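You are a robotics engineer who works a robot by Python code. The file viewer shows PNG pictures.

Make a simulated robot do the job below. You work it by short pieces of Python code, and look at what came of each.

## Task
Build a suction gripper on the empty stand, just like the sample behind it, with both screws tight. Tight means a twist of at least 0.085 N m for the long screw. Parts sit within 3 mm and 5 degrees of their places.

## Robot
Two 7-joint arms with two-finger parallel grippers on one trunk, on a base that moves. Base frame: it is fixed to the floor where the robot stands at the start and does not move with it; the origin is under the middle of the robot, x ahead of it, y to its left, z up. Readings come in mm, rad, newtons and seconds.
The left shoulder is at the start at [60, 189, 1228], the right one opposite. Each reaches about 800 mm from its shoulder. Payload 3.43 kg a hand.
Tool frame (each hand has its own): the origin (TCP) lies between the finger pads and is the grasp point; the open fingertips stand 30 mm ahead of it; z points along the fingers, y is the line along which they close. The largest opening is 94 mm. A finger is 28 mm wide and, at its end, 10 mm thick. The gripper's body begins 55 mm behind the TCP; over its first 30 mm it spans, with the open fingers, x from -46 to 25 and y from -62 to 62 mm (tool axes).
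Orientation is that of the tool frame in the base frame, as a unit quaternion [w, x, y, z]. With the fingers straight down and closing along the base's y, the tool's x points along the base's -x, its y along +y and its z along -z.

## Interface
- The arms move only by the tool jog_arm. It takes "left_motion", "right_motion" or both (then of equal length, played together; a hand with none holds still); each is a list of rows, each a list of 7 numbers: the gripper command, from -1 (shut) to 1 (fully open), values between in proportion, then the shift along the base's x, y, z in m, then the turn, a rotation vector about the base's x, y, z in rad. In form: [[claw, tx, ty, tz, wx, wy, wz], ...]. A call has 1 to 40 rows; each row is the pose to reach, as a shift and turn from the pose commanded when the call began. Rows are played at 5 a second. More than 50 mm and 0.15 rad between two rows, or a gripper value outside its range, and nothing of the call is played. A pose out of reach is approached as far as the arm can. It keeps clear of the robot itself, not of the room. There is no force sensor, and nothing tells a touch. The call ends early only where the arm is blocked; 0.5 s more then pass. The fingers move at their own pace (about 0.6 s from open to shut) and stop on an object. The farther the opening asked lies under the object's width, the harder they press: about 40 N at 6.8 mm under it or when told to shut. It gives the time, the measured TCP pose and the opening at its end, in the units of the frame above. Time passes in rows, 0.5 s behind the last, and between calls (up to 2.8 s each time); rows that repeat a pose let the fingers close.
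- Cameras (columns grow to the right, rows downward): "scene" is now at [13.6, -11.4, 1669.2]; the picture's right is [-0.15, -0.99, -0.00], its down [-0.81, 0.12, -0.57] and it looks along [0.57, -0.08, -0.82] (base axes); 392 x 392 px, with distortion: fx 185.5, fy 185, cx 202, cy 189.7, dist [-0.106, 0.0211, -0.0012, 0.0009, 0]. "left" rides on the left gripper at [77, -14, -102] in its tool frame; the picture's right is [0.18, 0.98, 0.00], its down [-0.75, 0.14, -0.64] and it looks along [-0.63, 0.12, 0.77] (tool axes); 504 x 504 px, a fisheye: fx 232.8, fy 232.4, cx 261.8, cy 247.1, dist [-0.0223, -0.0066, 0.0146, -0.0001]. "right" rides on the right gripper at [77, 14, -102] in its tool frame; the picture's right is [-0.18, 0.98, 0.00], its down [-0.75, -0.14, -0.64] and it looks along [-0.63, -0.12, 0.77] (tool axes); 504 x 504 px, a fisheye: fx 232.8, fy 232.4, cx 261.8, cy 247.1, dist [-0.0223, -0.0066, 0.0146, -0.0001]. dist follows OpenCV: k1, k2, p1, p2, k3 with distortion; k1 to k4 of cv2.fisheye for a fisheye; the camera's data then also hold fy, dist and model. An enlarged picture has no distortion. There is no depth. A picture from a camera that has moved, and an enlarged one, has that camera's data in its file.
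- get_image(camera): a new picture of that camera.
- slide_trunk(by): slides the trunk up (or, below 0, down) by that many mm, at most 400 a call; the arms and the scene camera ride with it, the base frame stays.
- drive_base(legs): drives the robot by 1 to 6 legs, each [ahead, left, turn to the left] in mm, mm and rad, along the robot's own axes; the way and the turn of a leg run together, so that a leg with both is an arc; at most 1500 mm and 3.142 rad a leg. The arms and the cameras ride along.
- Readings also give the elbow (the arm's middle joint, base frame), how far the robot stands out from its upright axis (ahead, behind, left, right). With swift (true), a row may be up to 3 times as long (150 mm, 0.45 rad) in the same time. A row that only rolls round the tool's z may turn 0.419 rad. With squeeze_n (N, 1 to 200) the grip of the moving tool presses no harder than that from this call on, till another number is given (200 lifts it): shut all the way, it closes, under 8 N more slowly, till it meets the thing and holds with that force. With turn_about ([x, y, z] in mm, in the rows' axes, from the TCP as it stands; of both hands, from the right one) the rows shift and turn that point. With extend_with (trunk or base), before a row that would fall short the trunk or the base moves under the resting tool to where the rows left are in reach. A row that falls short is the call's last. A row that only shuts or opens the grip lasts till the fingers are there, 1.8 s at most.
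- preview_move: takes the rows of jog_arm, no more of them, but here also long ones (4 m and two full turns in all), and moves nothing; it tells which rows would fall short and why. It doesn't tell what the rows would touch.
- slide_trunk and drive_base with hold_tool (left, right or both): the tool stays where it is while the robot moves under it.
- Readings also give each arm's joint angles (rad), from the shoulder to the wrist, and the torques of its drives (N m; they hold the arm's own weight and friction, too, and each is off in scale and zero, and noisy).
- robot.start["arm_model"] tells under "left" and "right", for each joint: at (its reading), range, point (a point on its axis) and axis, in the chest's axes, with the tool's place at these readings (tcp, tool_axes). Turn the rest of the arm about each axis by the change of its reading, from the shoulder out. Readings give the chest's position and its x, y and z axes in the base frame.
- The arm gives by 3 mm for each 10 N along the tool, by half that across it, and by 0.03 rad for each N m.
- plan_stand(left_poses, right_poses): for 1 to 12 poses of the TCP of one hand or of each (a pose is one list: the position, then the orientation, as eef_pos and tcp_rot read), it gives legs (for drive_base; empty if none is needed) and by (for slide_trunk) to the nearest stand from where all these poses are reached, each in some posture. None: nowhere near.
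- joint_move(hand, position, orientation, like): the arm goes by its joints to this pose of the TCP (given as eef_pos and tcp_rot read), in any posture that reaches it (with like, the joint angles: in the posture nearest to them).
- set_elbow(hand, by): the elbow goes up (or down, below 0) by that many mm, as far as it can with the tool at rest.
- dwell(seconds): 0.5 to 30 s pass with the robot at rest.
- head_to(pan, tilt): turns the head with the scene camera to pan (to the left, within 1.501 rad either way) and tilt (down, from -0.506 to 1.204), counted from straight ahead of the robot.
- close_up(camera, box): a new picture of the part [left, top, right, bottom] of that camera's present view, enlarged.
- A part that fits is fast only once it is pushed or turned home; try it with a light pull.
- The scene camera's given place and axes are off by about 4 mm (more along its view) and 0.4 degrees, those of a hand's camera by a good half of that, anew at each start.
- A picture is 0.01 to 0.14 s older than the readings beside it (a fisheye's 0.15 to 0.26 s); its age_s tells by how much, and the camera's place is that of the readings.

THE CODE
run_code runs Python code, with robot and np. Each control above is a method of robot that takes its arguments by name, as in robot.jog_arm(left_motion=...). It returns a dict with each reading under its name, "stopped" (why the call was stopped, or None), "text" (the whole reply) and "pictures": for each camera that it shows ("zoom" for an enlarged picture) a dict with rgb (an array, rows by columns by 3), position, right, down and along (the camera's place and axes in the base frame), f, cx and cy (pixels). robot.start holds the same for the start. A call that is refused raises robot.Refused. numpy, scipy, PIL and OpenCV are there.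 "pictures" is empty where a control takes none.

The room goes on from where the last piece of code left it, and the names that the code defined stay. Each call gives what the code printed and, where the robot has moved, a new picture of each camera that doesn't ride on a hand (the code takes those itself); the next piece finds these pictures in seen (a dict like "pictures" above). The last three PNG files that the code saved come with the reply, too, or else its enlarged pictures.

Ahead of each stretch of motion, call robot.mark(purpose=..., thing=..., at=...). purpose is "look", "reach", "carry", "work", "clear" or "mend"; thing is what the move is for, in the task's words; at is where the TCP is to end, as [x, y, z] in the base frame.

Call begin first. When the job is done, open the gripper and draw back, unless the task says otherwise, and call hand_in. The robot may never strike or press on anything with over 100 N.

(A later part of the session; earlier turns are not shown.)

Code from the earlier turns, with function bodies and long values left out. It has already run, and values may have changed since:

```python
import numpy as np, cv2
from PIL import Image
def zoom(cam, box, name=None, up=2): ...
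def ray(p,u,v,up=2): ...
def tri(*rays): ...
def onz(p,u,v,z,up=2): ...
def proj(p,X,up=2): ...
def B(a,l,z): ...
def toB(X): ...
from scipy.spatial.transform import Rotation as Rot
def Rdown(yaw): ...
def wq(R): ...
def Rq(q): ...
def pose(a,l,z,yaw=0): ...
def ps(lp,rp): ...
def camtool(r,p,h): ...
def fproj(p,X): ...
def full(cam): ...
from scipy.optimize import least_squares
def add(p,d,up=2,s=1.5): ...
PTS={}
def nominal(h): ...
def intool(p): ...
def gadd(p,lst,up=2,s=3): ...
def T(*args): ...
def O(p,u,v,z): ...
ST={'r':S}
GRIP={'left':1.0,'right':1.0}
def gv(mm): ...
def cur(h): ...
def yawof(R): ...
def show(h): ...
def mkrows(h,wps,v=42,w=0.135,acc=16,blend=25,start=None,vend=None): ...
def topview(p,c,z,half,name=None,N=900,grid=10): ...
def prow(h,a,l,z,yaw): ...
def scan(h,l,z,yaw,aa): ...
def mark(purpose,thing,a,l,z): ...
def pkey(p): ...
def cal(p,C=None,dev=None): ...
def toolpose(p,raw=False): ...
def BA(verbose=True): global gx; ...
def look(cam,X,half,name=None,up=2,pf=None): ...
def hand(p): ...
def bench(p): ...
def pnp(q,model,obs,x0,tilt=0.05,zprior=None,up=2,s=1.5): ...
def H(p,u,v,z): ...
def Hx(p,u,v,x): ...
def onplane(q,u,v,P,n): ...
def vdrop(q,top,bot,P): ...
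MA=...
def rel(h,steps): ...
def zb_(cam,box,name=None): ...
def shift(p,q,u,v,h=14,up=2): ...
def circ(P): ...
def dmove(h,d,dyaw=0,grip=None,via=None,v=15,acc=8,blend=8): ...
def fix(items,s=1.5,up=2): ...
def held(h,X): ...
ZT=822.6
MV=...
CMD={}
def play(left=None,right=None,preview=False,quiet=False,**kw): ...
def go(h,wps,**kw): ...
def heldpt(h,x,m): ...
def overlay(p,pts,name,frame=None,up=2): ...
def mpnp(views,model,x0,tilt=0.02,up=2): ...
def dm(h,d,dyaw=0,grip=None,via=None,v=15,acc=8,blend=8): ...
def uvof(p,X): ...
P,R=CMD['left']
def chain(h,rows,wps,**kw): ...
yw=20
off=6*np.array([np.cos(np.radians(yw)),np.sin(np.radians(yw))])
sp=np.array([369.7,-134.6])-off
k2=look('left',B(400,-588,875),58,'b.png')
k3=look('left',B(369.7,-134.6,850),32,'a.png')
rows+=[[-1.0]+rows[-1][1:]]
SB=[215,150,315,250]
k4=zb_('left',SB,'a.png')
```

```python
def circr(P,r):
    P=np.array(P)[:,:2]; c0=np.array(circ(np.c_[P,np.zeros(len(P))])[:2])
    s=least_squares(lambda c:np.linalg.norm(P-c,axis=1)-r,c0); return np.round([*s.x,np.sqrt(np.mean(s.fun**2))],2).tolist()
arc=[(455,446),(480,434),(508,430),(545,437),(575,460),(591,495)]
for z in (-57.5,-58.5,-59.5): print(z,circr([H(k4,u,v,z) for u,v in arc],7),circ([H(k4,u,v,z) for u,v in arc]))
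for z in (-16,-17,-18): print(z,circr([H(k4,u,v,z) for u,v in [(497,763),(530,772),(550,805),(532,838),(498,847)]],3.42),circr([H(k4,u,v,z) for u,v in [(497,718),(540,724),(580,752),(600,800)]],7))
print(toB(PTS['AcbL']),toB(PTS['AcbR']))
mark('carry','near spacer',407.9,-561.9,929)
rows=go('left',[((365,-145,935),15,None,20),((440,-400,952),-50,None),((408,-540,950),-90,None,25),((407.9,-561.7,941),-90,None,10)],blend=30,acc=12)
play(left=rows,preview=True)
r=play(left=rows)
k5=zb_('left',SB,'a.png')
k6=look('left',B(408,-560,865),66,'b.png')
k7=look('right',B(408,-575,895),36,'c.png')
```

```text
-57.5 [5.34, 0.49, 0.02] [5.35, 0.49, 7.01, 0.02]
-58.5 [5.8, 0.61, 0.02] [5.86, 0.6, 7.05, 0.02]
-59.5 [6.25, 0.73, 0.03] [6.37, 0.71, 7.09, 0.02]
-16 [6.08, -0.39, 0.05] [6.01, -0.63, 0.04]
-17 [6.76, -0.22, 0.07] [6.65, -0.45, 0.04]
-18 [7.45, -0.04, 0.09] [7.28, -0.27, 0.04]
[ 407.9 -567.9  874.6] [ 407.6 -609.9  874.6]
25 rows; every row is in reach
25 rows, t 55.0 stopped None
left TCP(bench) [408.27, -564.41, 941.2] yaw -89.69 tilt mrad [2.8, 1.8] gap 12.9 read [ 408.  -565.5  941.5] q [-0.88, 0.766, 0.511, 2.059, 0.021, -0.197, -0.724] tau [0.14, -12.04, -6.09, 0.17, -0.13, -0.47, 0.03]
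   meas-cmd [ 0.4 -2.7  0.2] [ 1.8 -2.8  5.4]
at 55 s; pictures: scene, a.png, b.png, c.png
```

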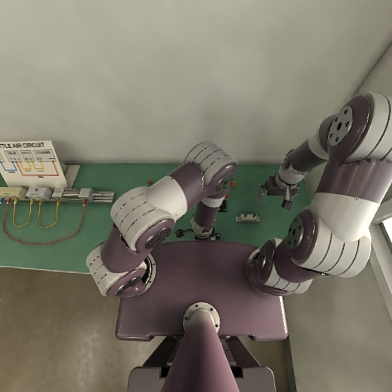

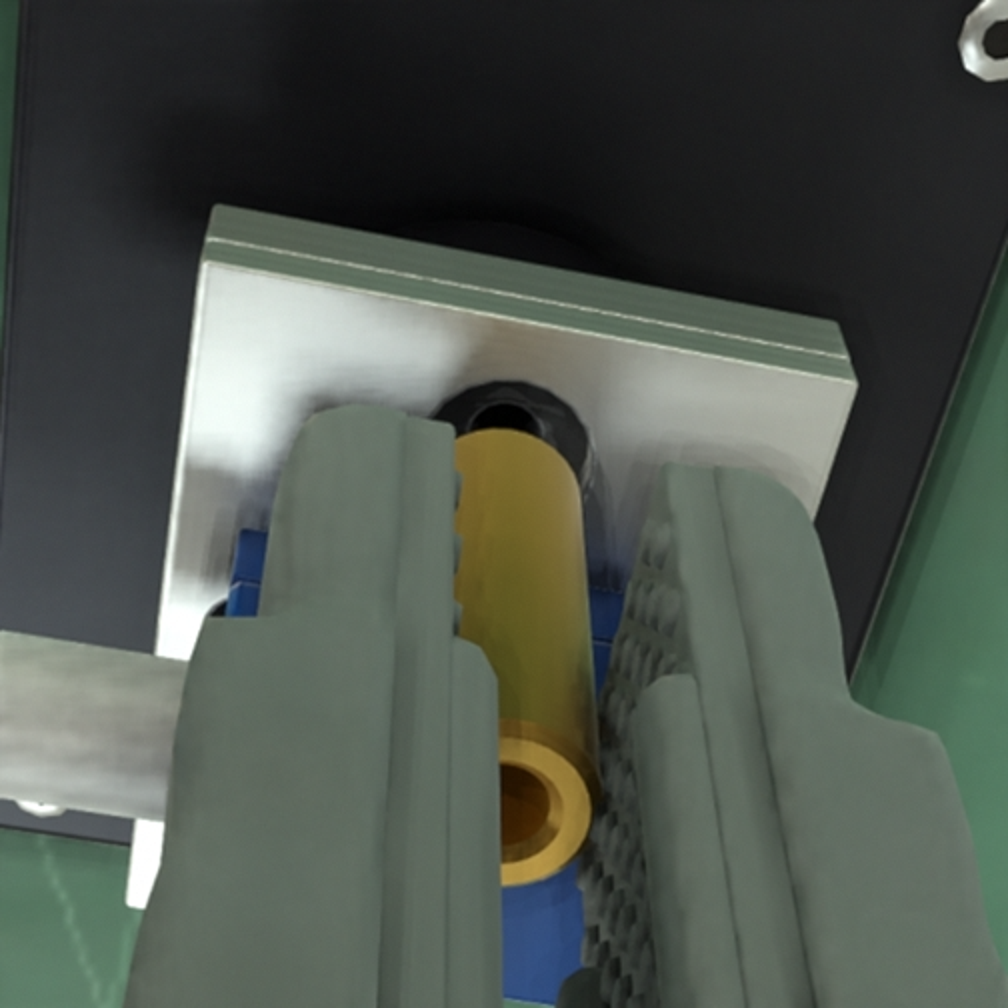

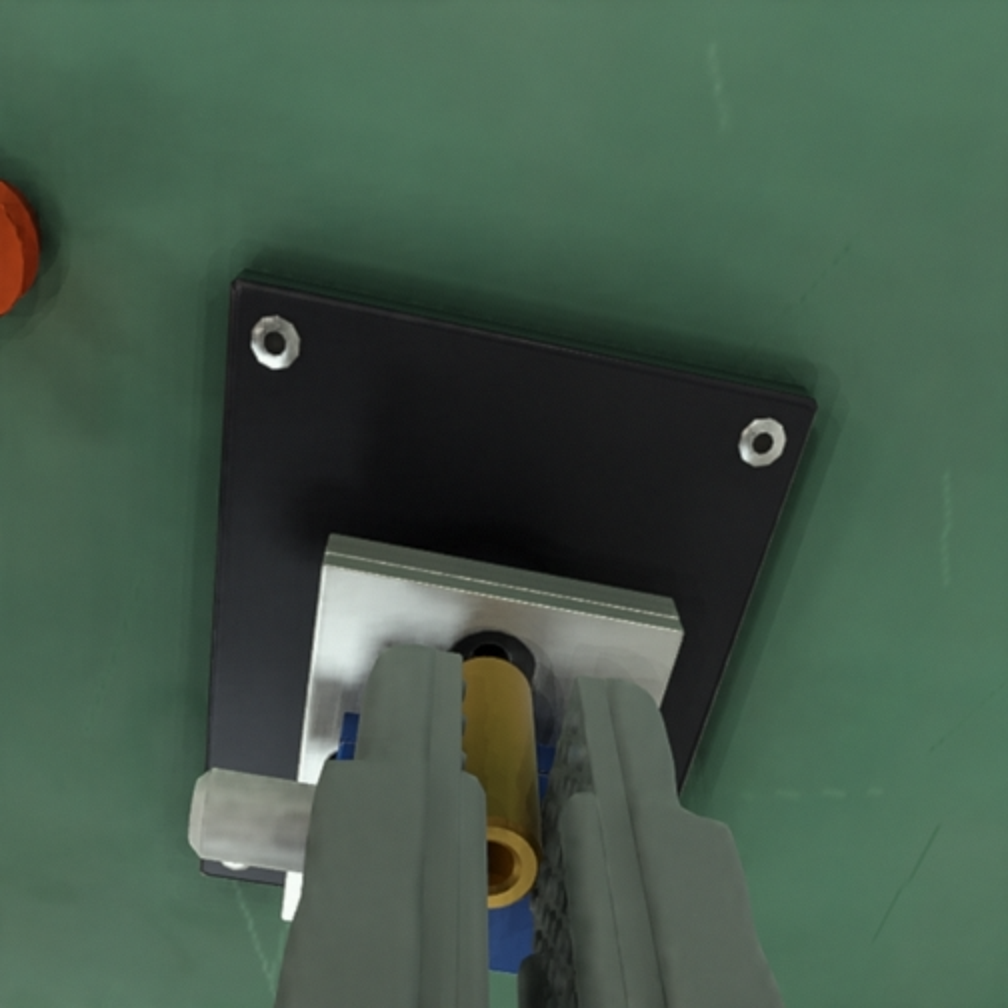

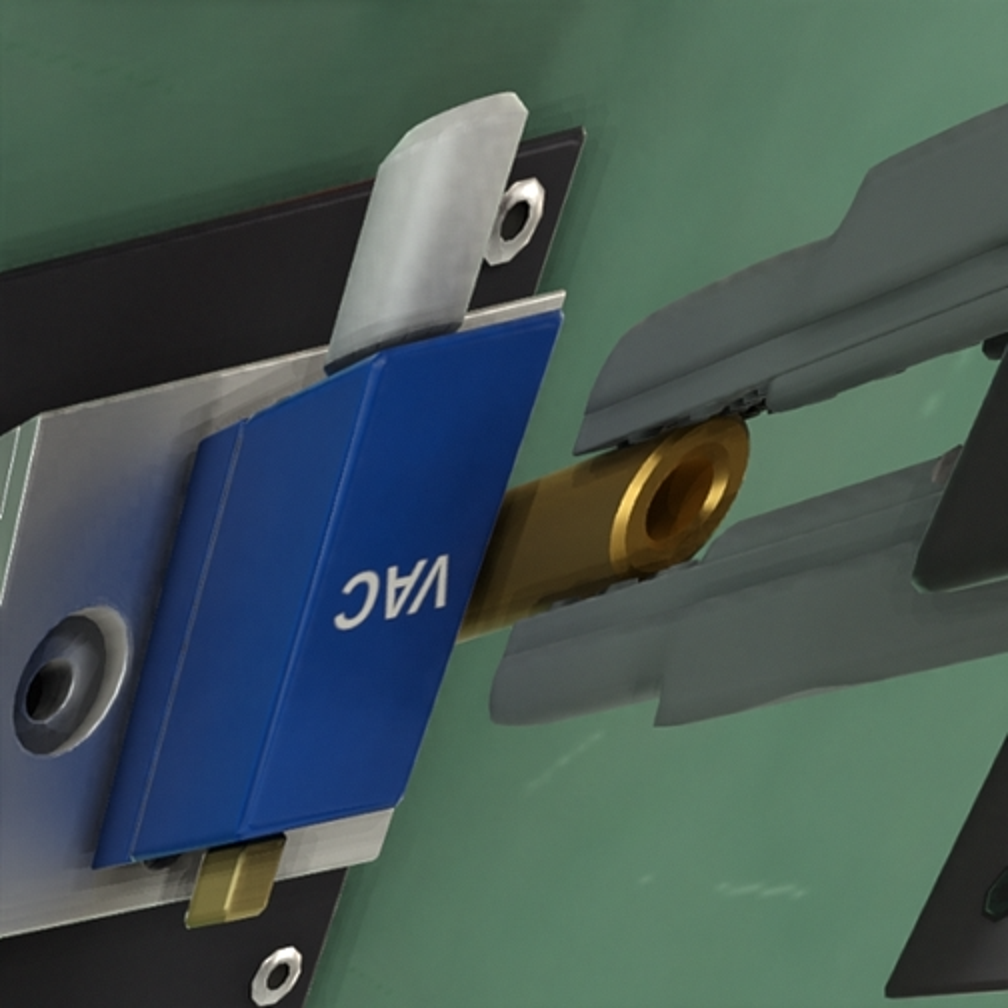

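```python
fix([(k6,dict(NL=(275,342),FL=(762,442))),(k5,dict(Aa2=(203,261),Aa1=(858,385)))])
fix([(k7,dict(NL=(515,221),FL=(276,976),Aa3=(43,414),Aa2=(565,291),Aa1=(379,858),AcbR=(73,681)))],s=2.5)
print('top',T((k5,508,811),(k7,687,496)))
P,R=cur('left'); print('tcp',toB(P))
arc=[(457,438),(475,431),(500,428),(535,436),(565,458),(580,485)]
for z in (881.5,882.5,883.5): print(z,circr([O(k5,u,v,z) for u,v in arc],7))
print('cb',circ([O(k5,u,v,874.6) for u,v in [(436,416),(465,389),(505,380),(550,391),(583,422),(597,460)]]))
print('vac top',T((k2,418,556),(k7,379,357)),T((k2,612,590),(k7,563,310)),T((k2,539,907),(k7,397,806)))
```

```text
fix [-2.04, 1.7, 0.57, 0.6, 0.55, -0.01] sd [0.21, 0.22, 0.36] res px [-0.7, -0.1, 1.9, 0.7, -1.6, -0.1, 0.9, -0.8]
fix [-0.28, -0.42, 0.26, 0.21, 0.54, 0.98] sd [0.39, 0.44, 0.57] res px [-0.6, -0.9, 3.3, -1.2, -2.6, 2.1, 3.1, -0.9, 0.0, -1.3, -3.3, 1.7]
top (array([ 406.9, -568.3,  925.7]), [0.44, 0.44])
tcp [ 407.1 -561.9  941.7]
881.5 [407.3, -568.38, 0.03]
882.5 [407.18, -567.92, 0.02]
883.5 [407.05, -567.47, 0.02]
cb [408.05, -567.89, 7.65, 0.1]
vac top (array([ 386.3, -599.8,  908.5]), [0.14, 0.14]) (array([ 386.3, -578.2,  907.9]), [0.14, 0.14]) (array([ 429.9, -577.9,  907.1]), [0.18, 0.18])
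at 55 s; pictures: none, as the robot has not moved
```

```python
r=play(left=rel('left',[(-1,0.9,0,-2),(-1,0.9,0,-5.5),(-1,0.9,0,-8.5),(-1,0.9,0,-11),(-1,0.9,0,-13.2)]))
k8=zb_('left',SB,'a.png')
k9=look('left',B(408,-560,865),66)
k10=look('right',B(408,-575,895),36,'c.png')
```

```text
5 rows, t 56.3 stopped None
left TCP(bench) [408.63, -563.85, 935.16] yaw -89.98 tilt mrad [5.4, -5.0] gap 12.9 read [ 409.  -564.7  934.1] q [-0.867, 0.791, 0.518, 2.039, -0.003, -0.215, -0.717] tau [-0.98, -6.55, -3.18, -0.09, -0.23, -0.01, -0.08]
   meas-cmd [-0.3 -1.5  7.3] [-5.4 -4.7 -0.9]
at 56 s; pictures: scene, a.png, c.png
```

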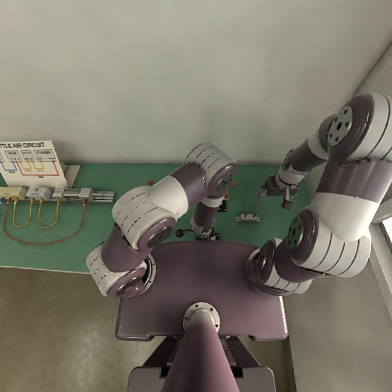

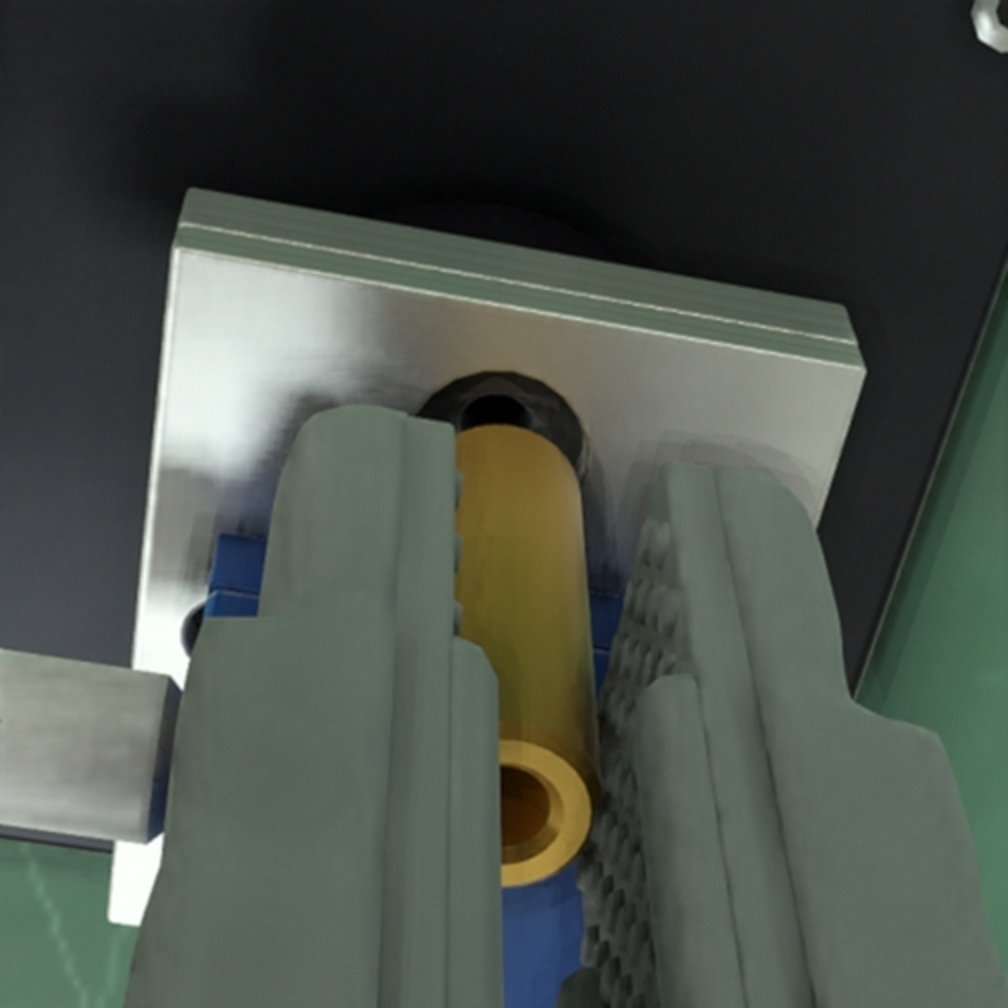

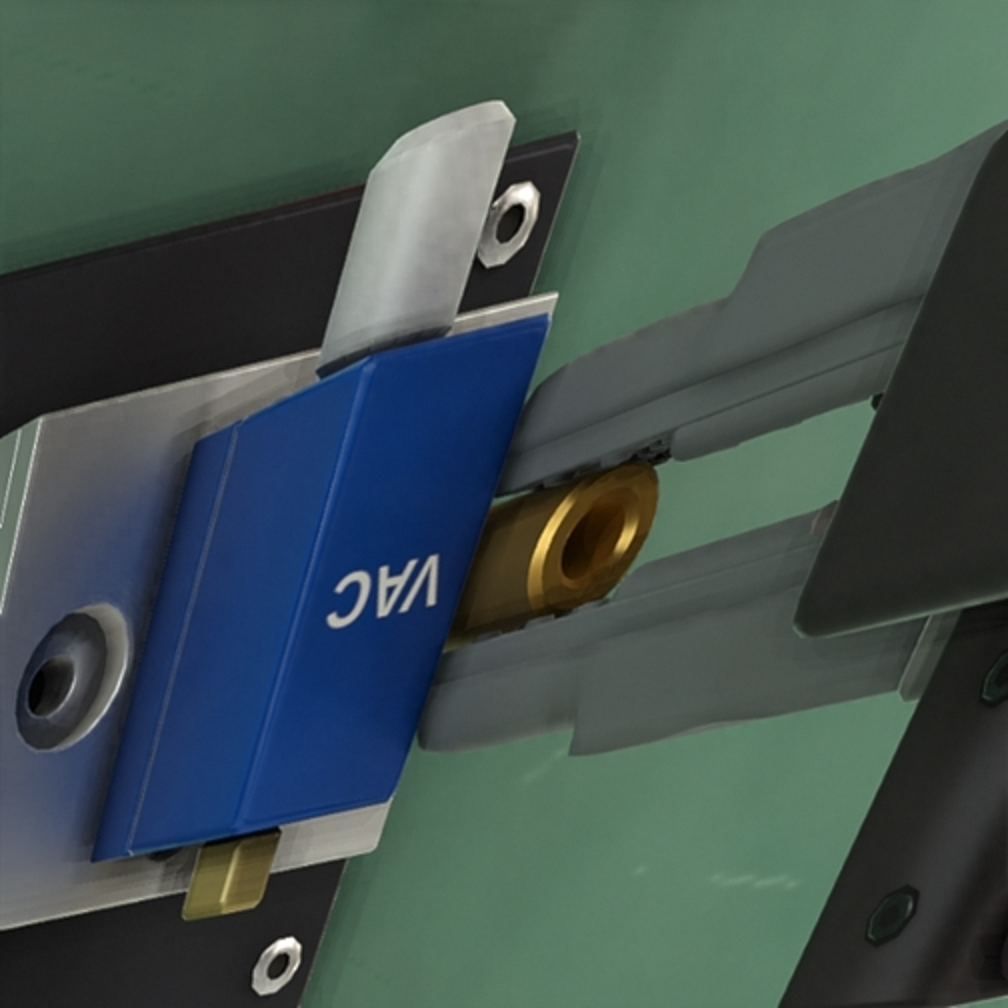

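```python
Image.fromarray(k9['rgb']).resize((1008,1008),Image.BICUBIC).save('a.png')
fix([(k8,dict(Aa2=(175,247),Aa1=(865,370),Aa3=(110,921)))])
fix([(k10,dict(NL=(509,224),FL=(276,965),Aa3=(44,416),Aa2=(558,293),Aa1=(376,848),AcbR=(74,677)))],s=2.5)
print('top',T((k8,508,812),(k10,599,541)))
P,R=cur('left'); print('tcp',toB(P))
arc=[(457,434),(475,426),(500,424),(535,432),(565,455),(580,483)]
for z in (874.6,875.6,876.6): print(z,circr([O(k8,u,v,z) for u,v in arc],7))
print('cb',circ([O(k8,u,v,874.6) for u,v in [(417,414),(450,383),(497,371),(545,383),(579,415),(593,455)]]))
```

```text
fix [0.46, -1.19, -0.13, -0.08, -0.25, -1.17] sd [0.2, 0.2, 0.31] res px [1.6, 0.1, 0.1, 1.6, -2.2, -1.6]
fix [0.21, -0.13, 0.52, 0.42, 0.25, 0.2] sd [0.39, 0.44, 0.57] res px [0.1, -1.1, 2.3, 0.0, -2.1, -0.0, 3.0, -0.4, -0.4, 1.5, -3.0, 1.1]
top (array([ 408.6, -571.4,  919.6]), [0.09, 0.09])
tcp [ 408.5 -565.2  935. ]
874.6 [408.75, -571.82, 0.05]
875.6 [408.62, -571.36, 0.04]
876.6 [408.5, -570.89, 0.04]
cb [408.05, -568.21, 7.85, 0.05]
at 56 s; pictures: a.png
```

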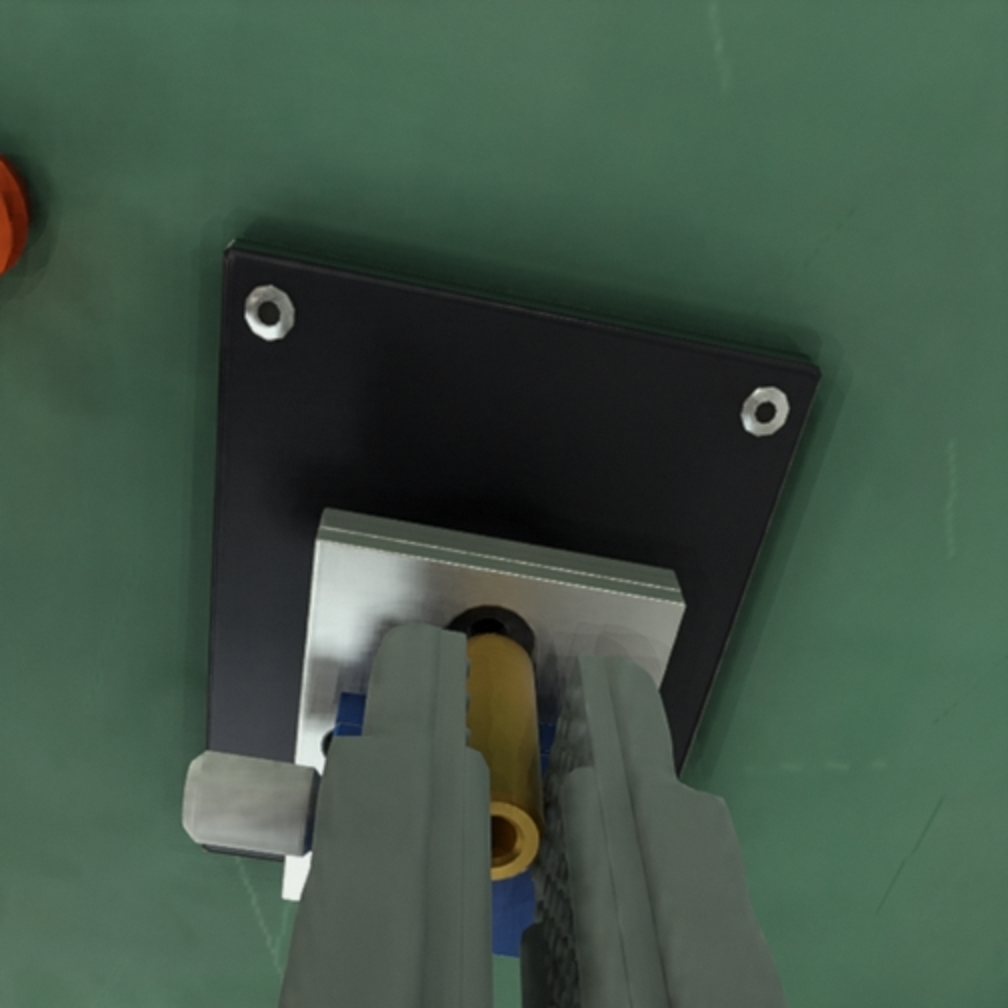

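```python
mark('mend','near spacer',408,-561.8,929)
CMD['left']=(B(408.7,-565.0,928.0),CMD['left'][1])
r=play(left=rel('left',[(-1,0,0,5),(-1,0,0.5,8.5),(-1,-0.5,3.2,9)]))
```

```text
3 rows, t 57.8 stopped None
left TCP(bench) [408.65, -559.38, 935.44] yaw -90.29 tilt mrad [0.9, -1.6] gap 12.8 read [ 409.1 -559.9  936. ] q [-0.859, 0.78, 0.524, 2.051, 0.0, -0.216, -0.733] tau [0.12, -11.16, -5.41, 1.16, 0.0, -0.03, -0.05]
   meas-cmd [ 0.4  2.4 -1.6] [-0.7  1.  -6.2]
at 58 s; pictures: scene
```

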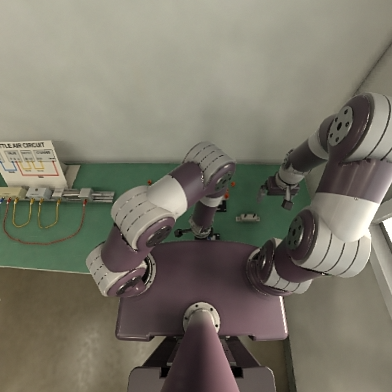

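```python
show('left')
k8=zb_('left',SB,'a.png')
k9=look('left',B(408,-560,865),66,'b.png')
k10=look('right',B(408,-575,895),36,'c.png')
```

```text
left TCP(bench) [408.65, -559.38, 935.44] yaw -90.29 tilt mrad [0.9, -1.6] gap 12.8 read [ 409.1 -559.9  936. ] q [-0.859, 0.78, 0.524, 2.051, 0.0, -0.216, -0.733] tau [0.12, -11.16, -5.41, 1.16, 0.0, -0.03, -0.05]
at 58 s; pictures: a.png, b.png, c.png
```

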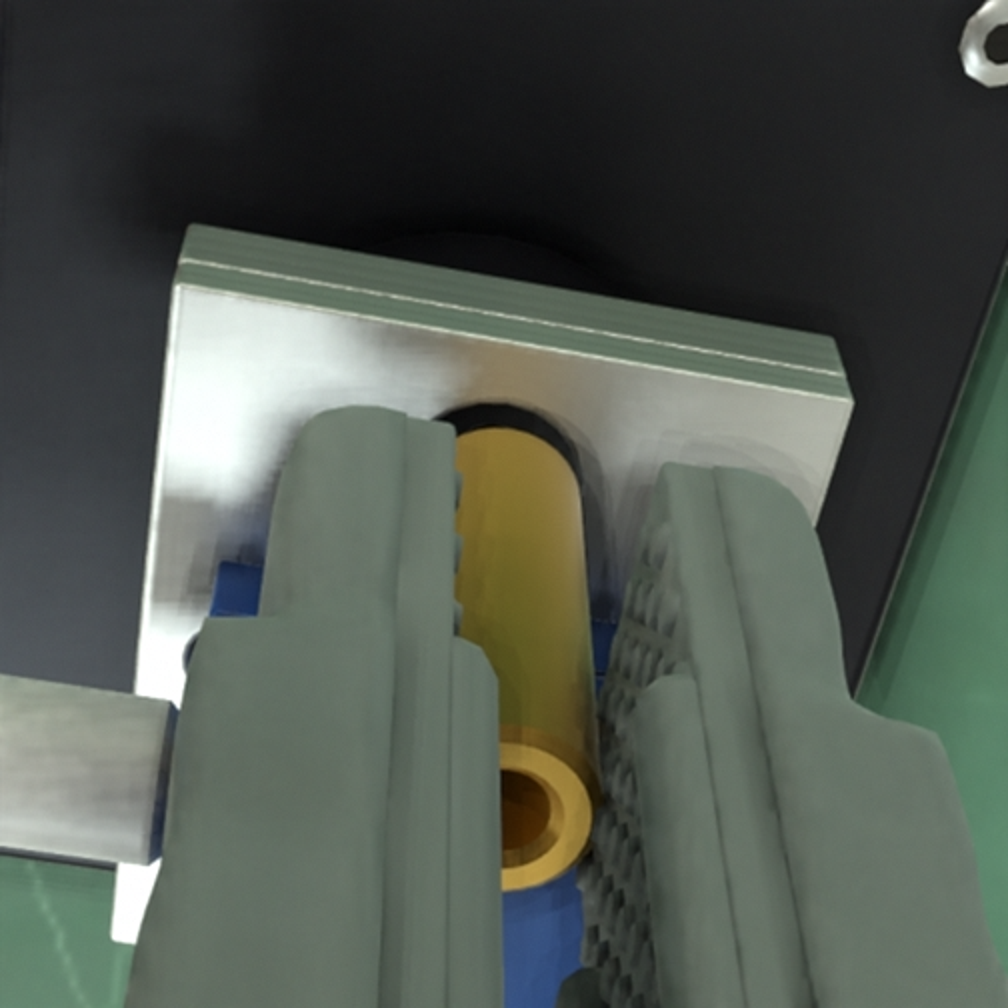

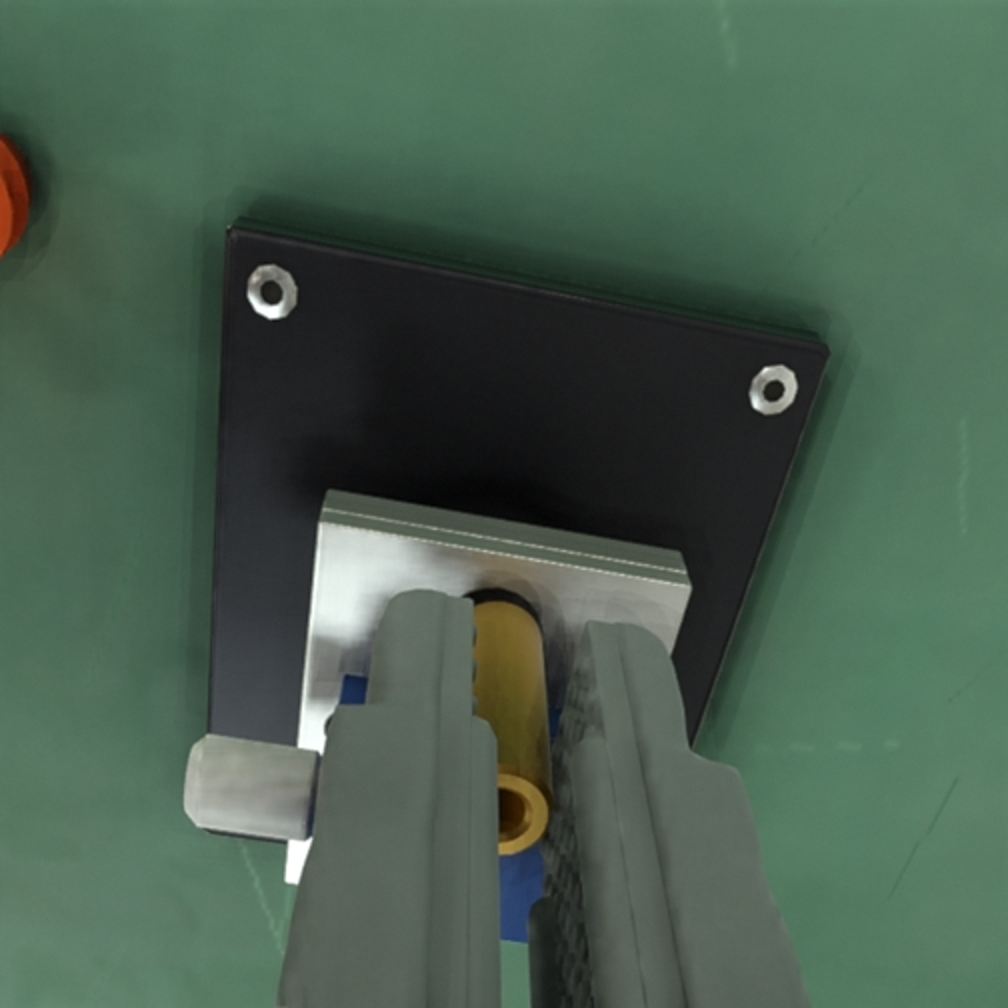

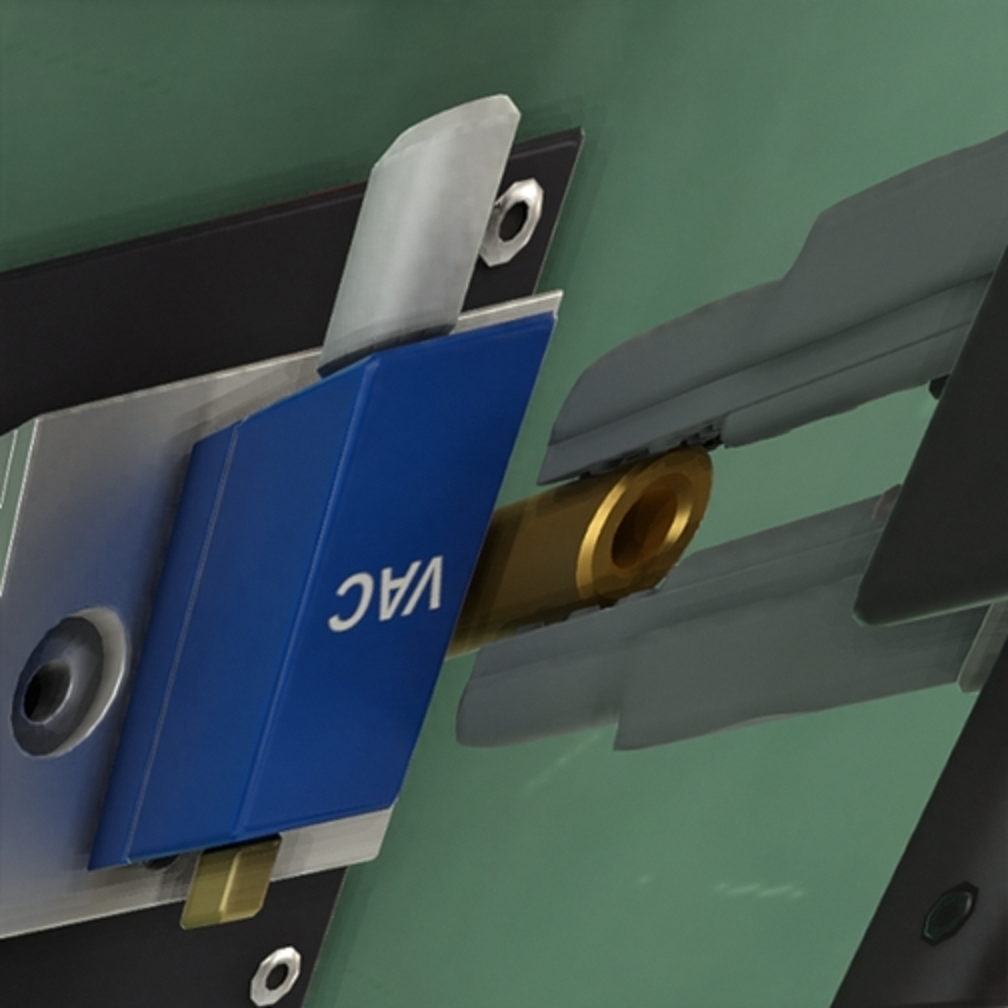

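```python
fix([(k9,dict(NL=(272,292),FL=(773,390))),(k8,dict(Aa2=(175,282),Aa1=(853,402),Aa3=(112,940)))])
fix([(k10,dict(NL=(511,222),FL=(275,976),Aa3=(41,417),Aa2=(563,292),Aa1=(378,858),AcbR=(70,682)))],s=2.5)
print('top',T((k8,508,816),(k10,650,525)), k8['age_s'])
P,R=cur('left'); print('tcp',toB(P))
arc=[(457,437),(475,430),(500,427),(535,435),(565,458),(580,486)]
for z in (876,877,878): print(z,circr([O(k8,u,v,z) for u,v in arc],7))
print('cb',circr([O(k8,u,v,874.6) for u,v in [(437,418),(465,406),(497,403),(535,411),(566,436),(580,462)]],7.55))
```

```text
fix [1.05, -2.31, 0.74, -0.86, -0.32, -0.22] sd [0.2, 0.2, 0.28] res px [-0.9, 0.7, 0.2, 0.0, 0.8, 0.9, 0.1, 0.3, -0.9, -0.7]
fix [-0.02, -0.33, 0.08, 0.04, 0.21, 0.24] sd [0.39, 0.44, 0.57] res px [0.7, 0.4, 1.9, -0.5, -1.9, -0.3, 2.2, 0.0, -1.5, -0.7, -1.8, 1.0]
top (array([ 408.4, -568. ,  921.6]), [0.35, 0.35]) 0.241
tcp [ 408.6 -562.   936.2]
876 [408.63, -568.71, 0.03]
877 [408.51, -568.25, 0.02]
878 [408.39, -567.79, 0.02]
cb [408.01, -567.8, 0.07]
at 58 s; pictures: none, as the robot has not moved
```

```python
AM=robot.start['arm_model']
def FK(h,r):
    m=AM[h]; q=r[h+'_joint angles']; Rm=np.eye(3); t=np.zeros(3)
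    for i in range(7):
        Ri=Rot.from_rotvec(np.array(m['axis'][i])/np.linalg.norm(m['axis'][i])*(q[i]-m['at'][i])).as_matrix(); p=np.array(m['point'][i])
        t=t+Rm@(p-Ri@p); Rm=Rm@Ri
    P=Rm@np.array(m['tcp'])+t
    return P
def FKb(h,q):
    P=FK(h,{h+'_joint angles':q}); Rz=Rot.from_euler('z',0.437); return toB(Rz.apply(P)+[399.3,-436.6,1287])
for q in ([-0.88,0.766,0.511,2.059,0.021,-0.197,-0.724],[-0.867,0.791,0.518,2.039,-0.003,-0.215,-0.717],[-0.859,0.78,0.524,2.051,0.0,-0.216,-0.733]): print(FKb('left',q))
r=robot.dwell(seconds=0.5); ST['r']=r; show('left')
k11=zb_('left',SB,'a.png'); print(k11['age_s'])
for u,v in [(175,282),(853,402),(520,816),(520,430)]: print(shift(k8,k11,u,v))
```

```text
[ 407.4 -564.7  937.7]
[ 409.9 -564.   930. ]
[ 408.6 -559.3  932.2]
left TCP(bench) [408.52, -559.18, 935.92] yaw -90.28 tilt mrad [0.9, -1.3] gap 12.8 read [ 408.9 -559.7  936.4] q [-0.859, 0.778, 0.524, 2.053, 0.002, -0.216, -0.733] tau [0.26, -10.9, -5.55, 0.99, -0.05, 0.01, -0.05]
0.251
[0.67, 17.32, 0.99]
[-0.85, 16.31, 0.99]
[-0.13, -0.19, 1.0]
[1.4, 2.48, 0.85]
at 58 s; pictures: scene, a.png
```

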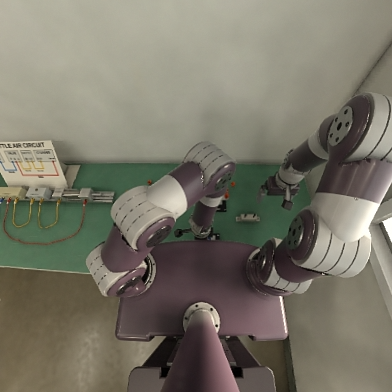

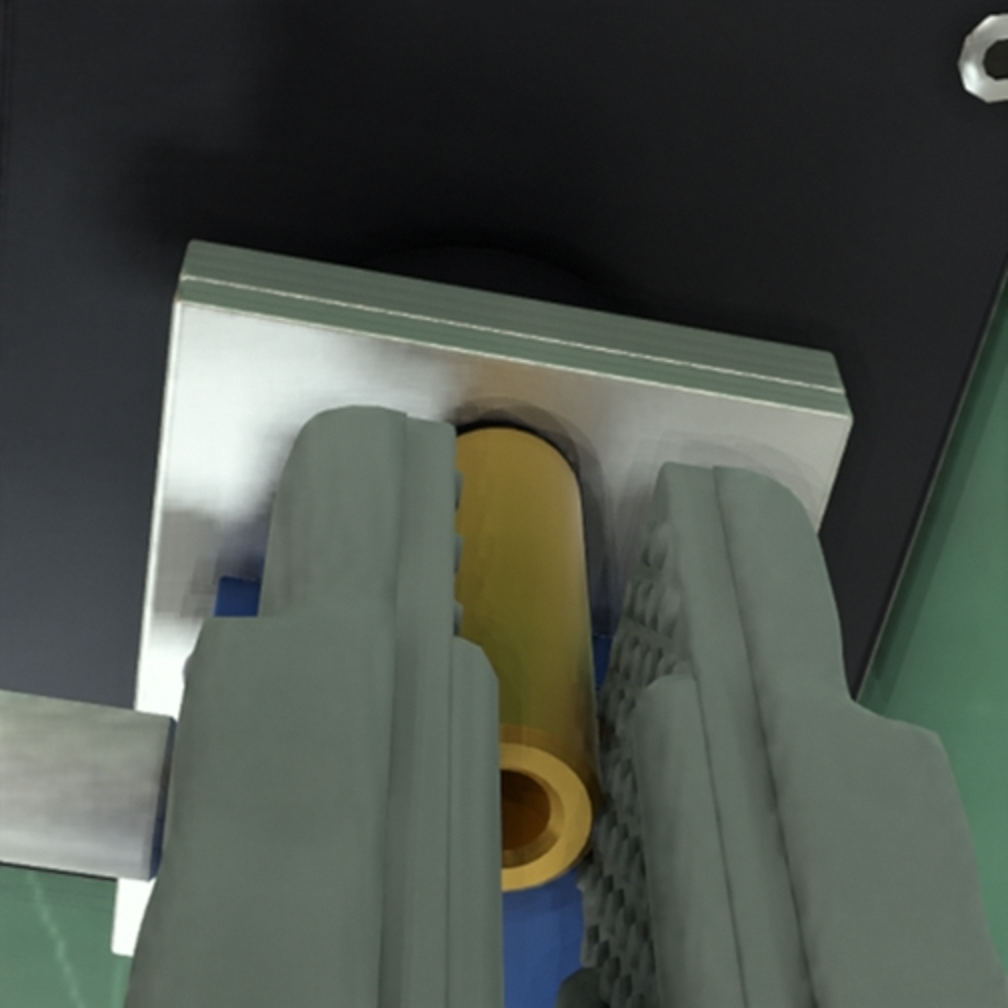

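```python
k12=look('left',B(408,-560,865),66,'b.png')
k13=look('right',B(408,-575,895),36,'c.png')
```

```text
at 58 s; pictures: b.png, c.png
```

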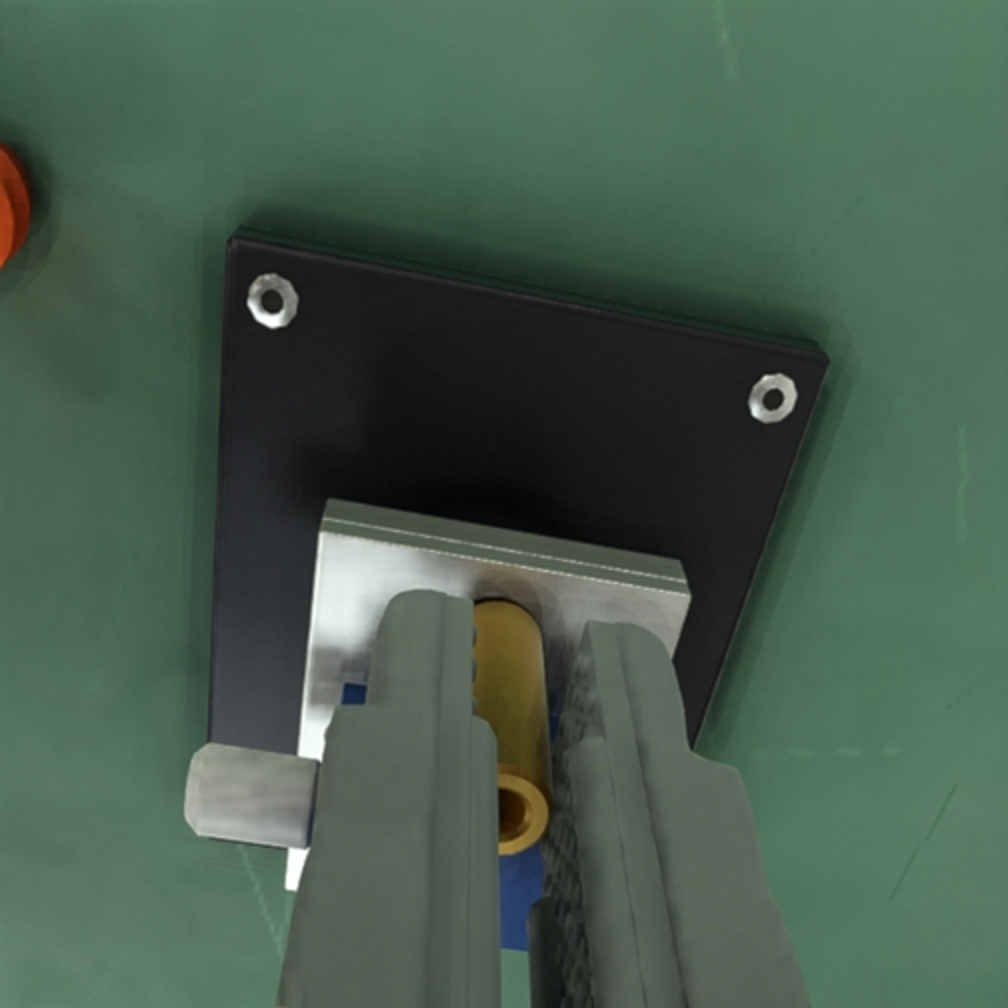

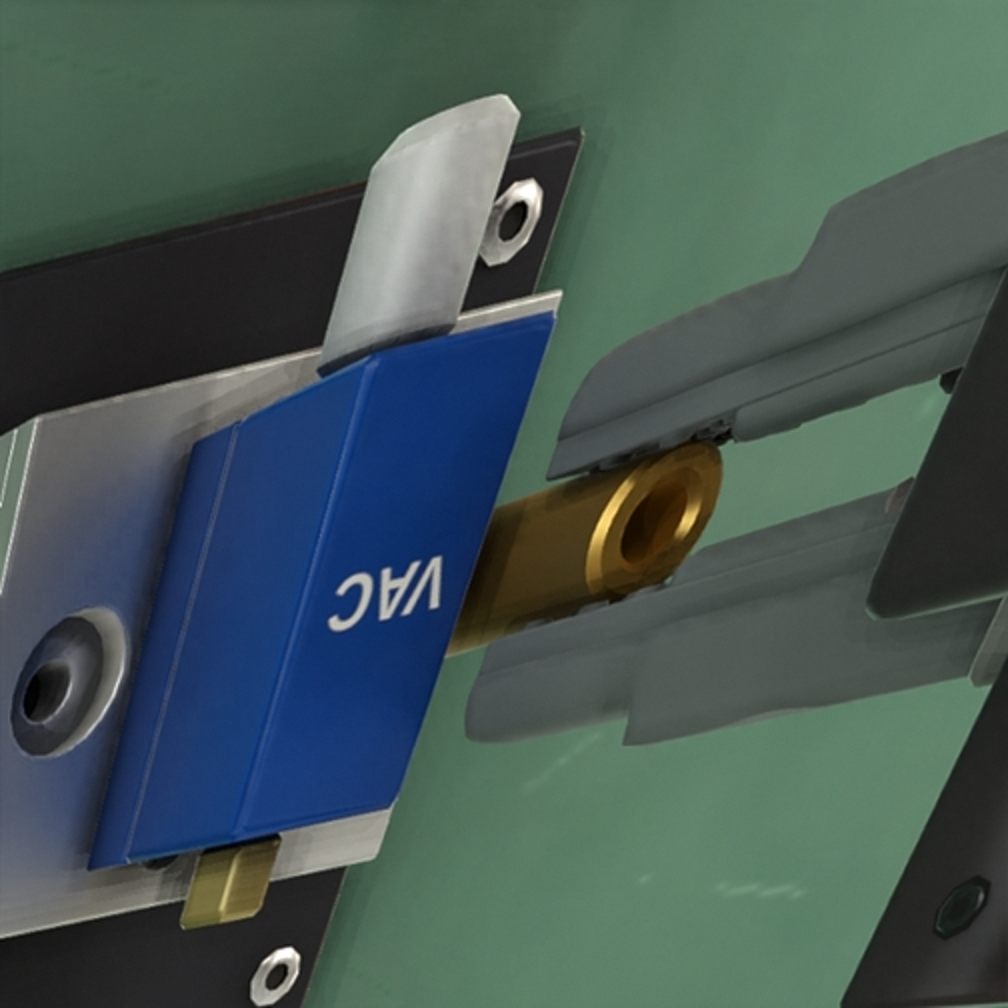

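```python
fix([(k12,dict(NL=(273,301),FL=(773,398))),(k11,dict(Aa2=(176,299),Aa1=(852,418),Aa3=(112,953)))])
fix([(k13,dict(NL=(511,222),FL=(275,976),Aa3=(41,417),Aa2=(563,292),Aa1=(378,858),AcbR=(70,682)))],s=2.5)
top,_=T((k11,508,816),(k13,660,520)); print('top',top)
P,R=cur('left'); print('tcp',toB(P))
zf=top[2]-44+1
ft=circr([O(k11,u,v,zf) for u,v in arc],7); print(zf,ft)
da,dl=407.95-ft[0],-567.9-ft[1]; print(da,dl)
dz=-(top[2]-913.3)
r=play(left=rel('left',[(-1,da,dl,0),(-1,da,dl,-1),(-1,da,dl,dz*0.4),(-1,da,dl,dz*0.7),(-1,da,dl,dz)]))
def settle():
    ST['r']=robot.dwell(seconds=0.5)
settle()
k8=zb_('left',SB,'a.png')
k10=look('right',B(408,-575,895),36,'c.png')
```

```text
fix [0.62, -1.56, -0.16, -0.46, -0.04, -0.16] sd [0.2, 0.2, 0.28] res px [-1.4, 0.6, -0.4, 0.4, 0.6, 0.6, 0.3, 0.3, -0.3, -1.3]
fix [-0.01, -0.27, 0.1, 0.09, 0.21, 0.22] sd [0.39, 0.44, 0.57] res px [0.7, 0.4, 1.9, -0.6, -1.9, -0.3, 2.2, 0.0, -1.5, -0.7, -1.8, 1.0]
top [ 408.1 -566.7  921.3]
tcp [ 408.4 -560.9  935.8]
878.2792109296472 [408.09, -566.29, 0.02]
-0.13999999999998636 -1.6100000000000136
5 rows, t 59.5 stopped None
left TCP(bench) [407.41, -560.46, 929.57] yaw -90.13 tilt mrad [2.3, 0.8] gap 12.8 read [ 407.2 -562.2  929.2] q [-0.867, 0.803, 0.529, 2.032, 0.009, -0.223, -0.731] tau [-0.47, -9.54, -4.91, 0.24, -0.1, -0.21, -0.02]
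   meas-cmd [-0.8  2.3  0.9] [ 1.9 -0.7 -1.9]
at 60 s; pictures: scene, a.png, c.png
```

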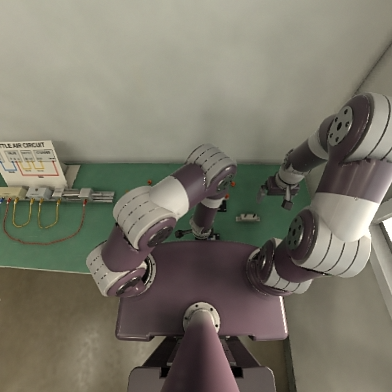

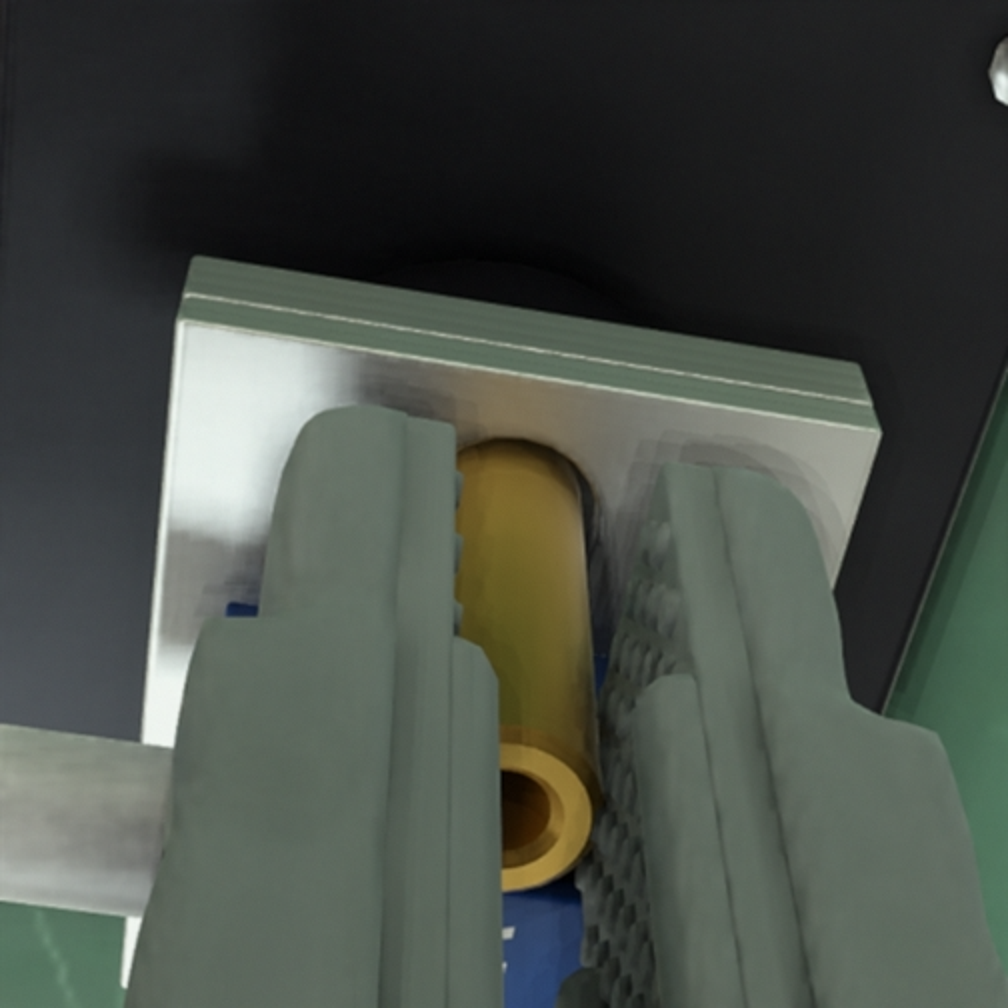

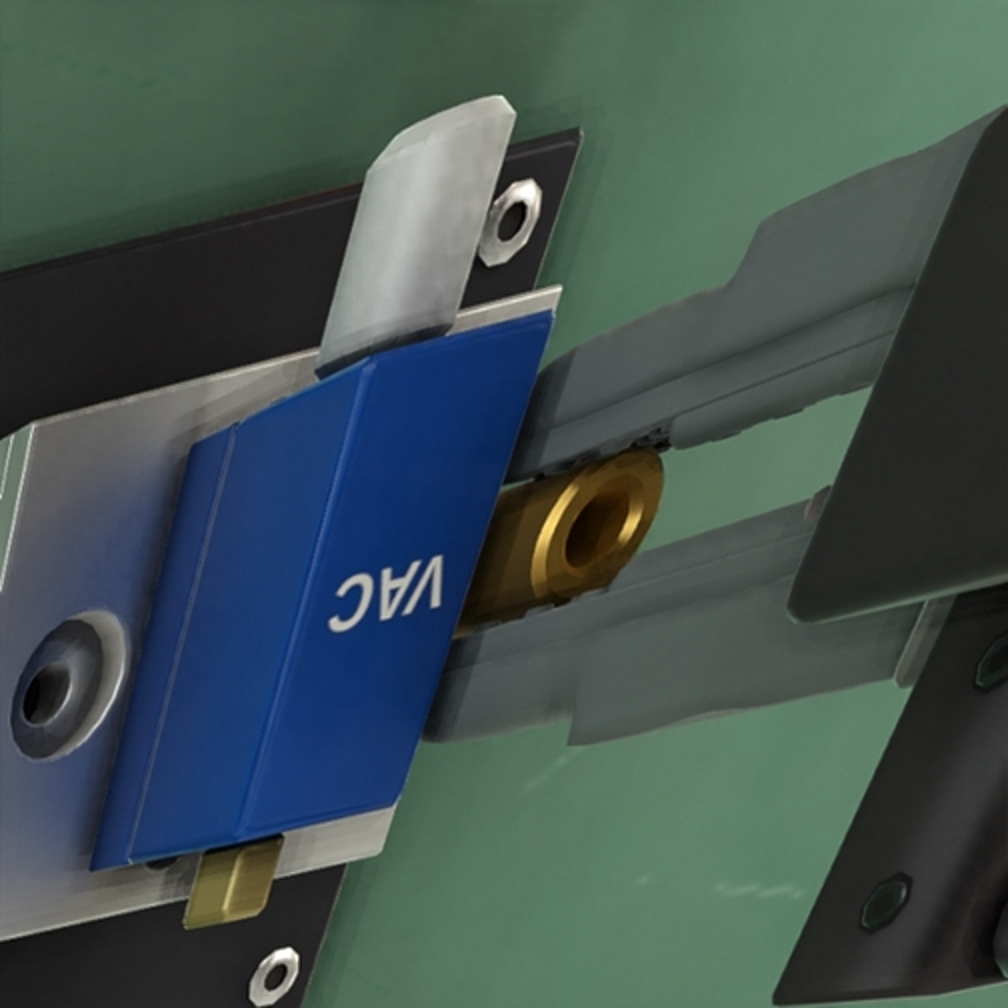

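```python
fix([(k10,dict(NL=(511,222),FL=(275,976)))],s=2.5)
k9=look('left',B(408,-560,865),66,'a.png')
print(T((k8,508,816),(k10,603,526)))
x=pnp(hand(k8),MA,dict(a2=(180,319),a1=(881,434),a3=(123,986)),(27,0,-55,90),tilt=0.003)
print('spacer top in hand: -15.3; above adapter',-15.3-x[2])
for z in (-14.5,-15.5,-16.5): print(z,circ([H(k8,u,v,z) for u,v in [(500,743),(545,751),(580,781),(591,818),(578,856),(545,882),(503,890)]]))
```

```text
fix [-0.1, 0.03, -0.01, 0.03, 0.04, 0.1] sd [0.45, 0.5, 0.6] res px [-0.5, 0.1, 0.8, -0.3]
(array([ 407.1, -567.4,  913.4]), [0.55, 0.55])
pos [26.31, 0.73, -54.86] rx,ry,yaw deg [0.05, 0.05, 90.65] sd [0.19, 0.08, 0.33] [0.16, 0.15, 0.12] rms px 0.5
spacer top in hand: -15.3; above adapter 39.563755897677254
-14.5 [6.06, -0.34, 6.1, 0.05]
-15.5 [6.76, -0.2, 6.15, 0.05]
-16.5 [7.46, -0.05, 6.2, 0.05]
at 60 s; pictures: a.png
```

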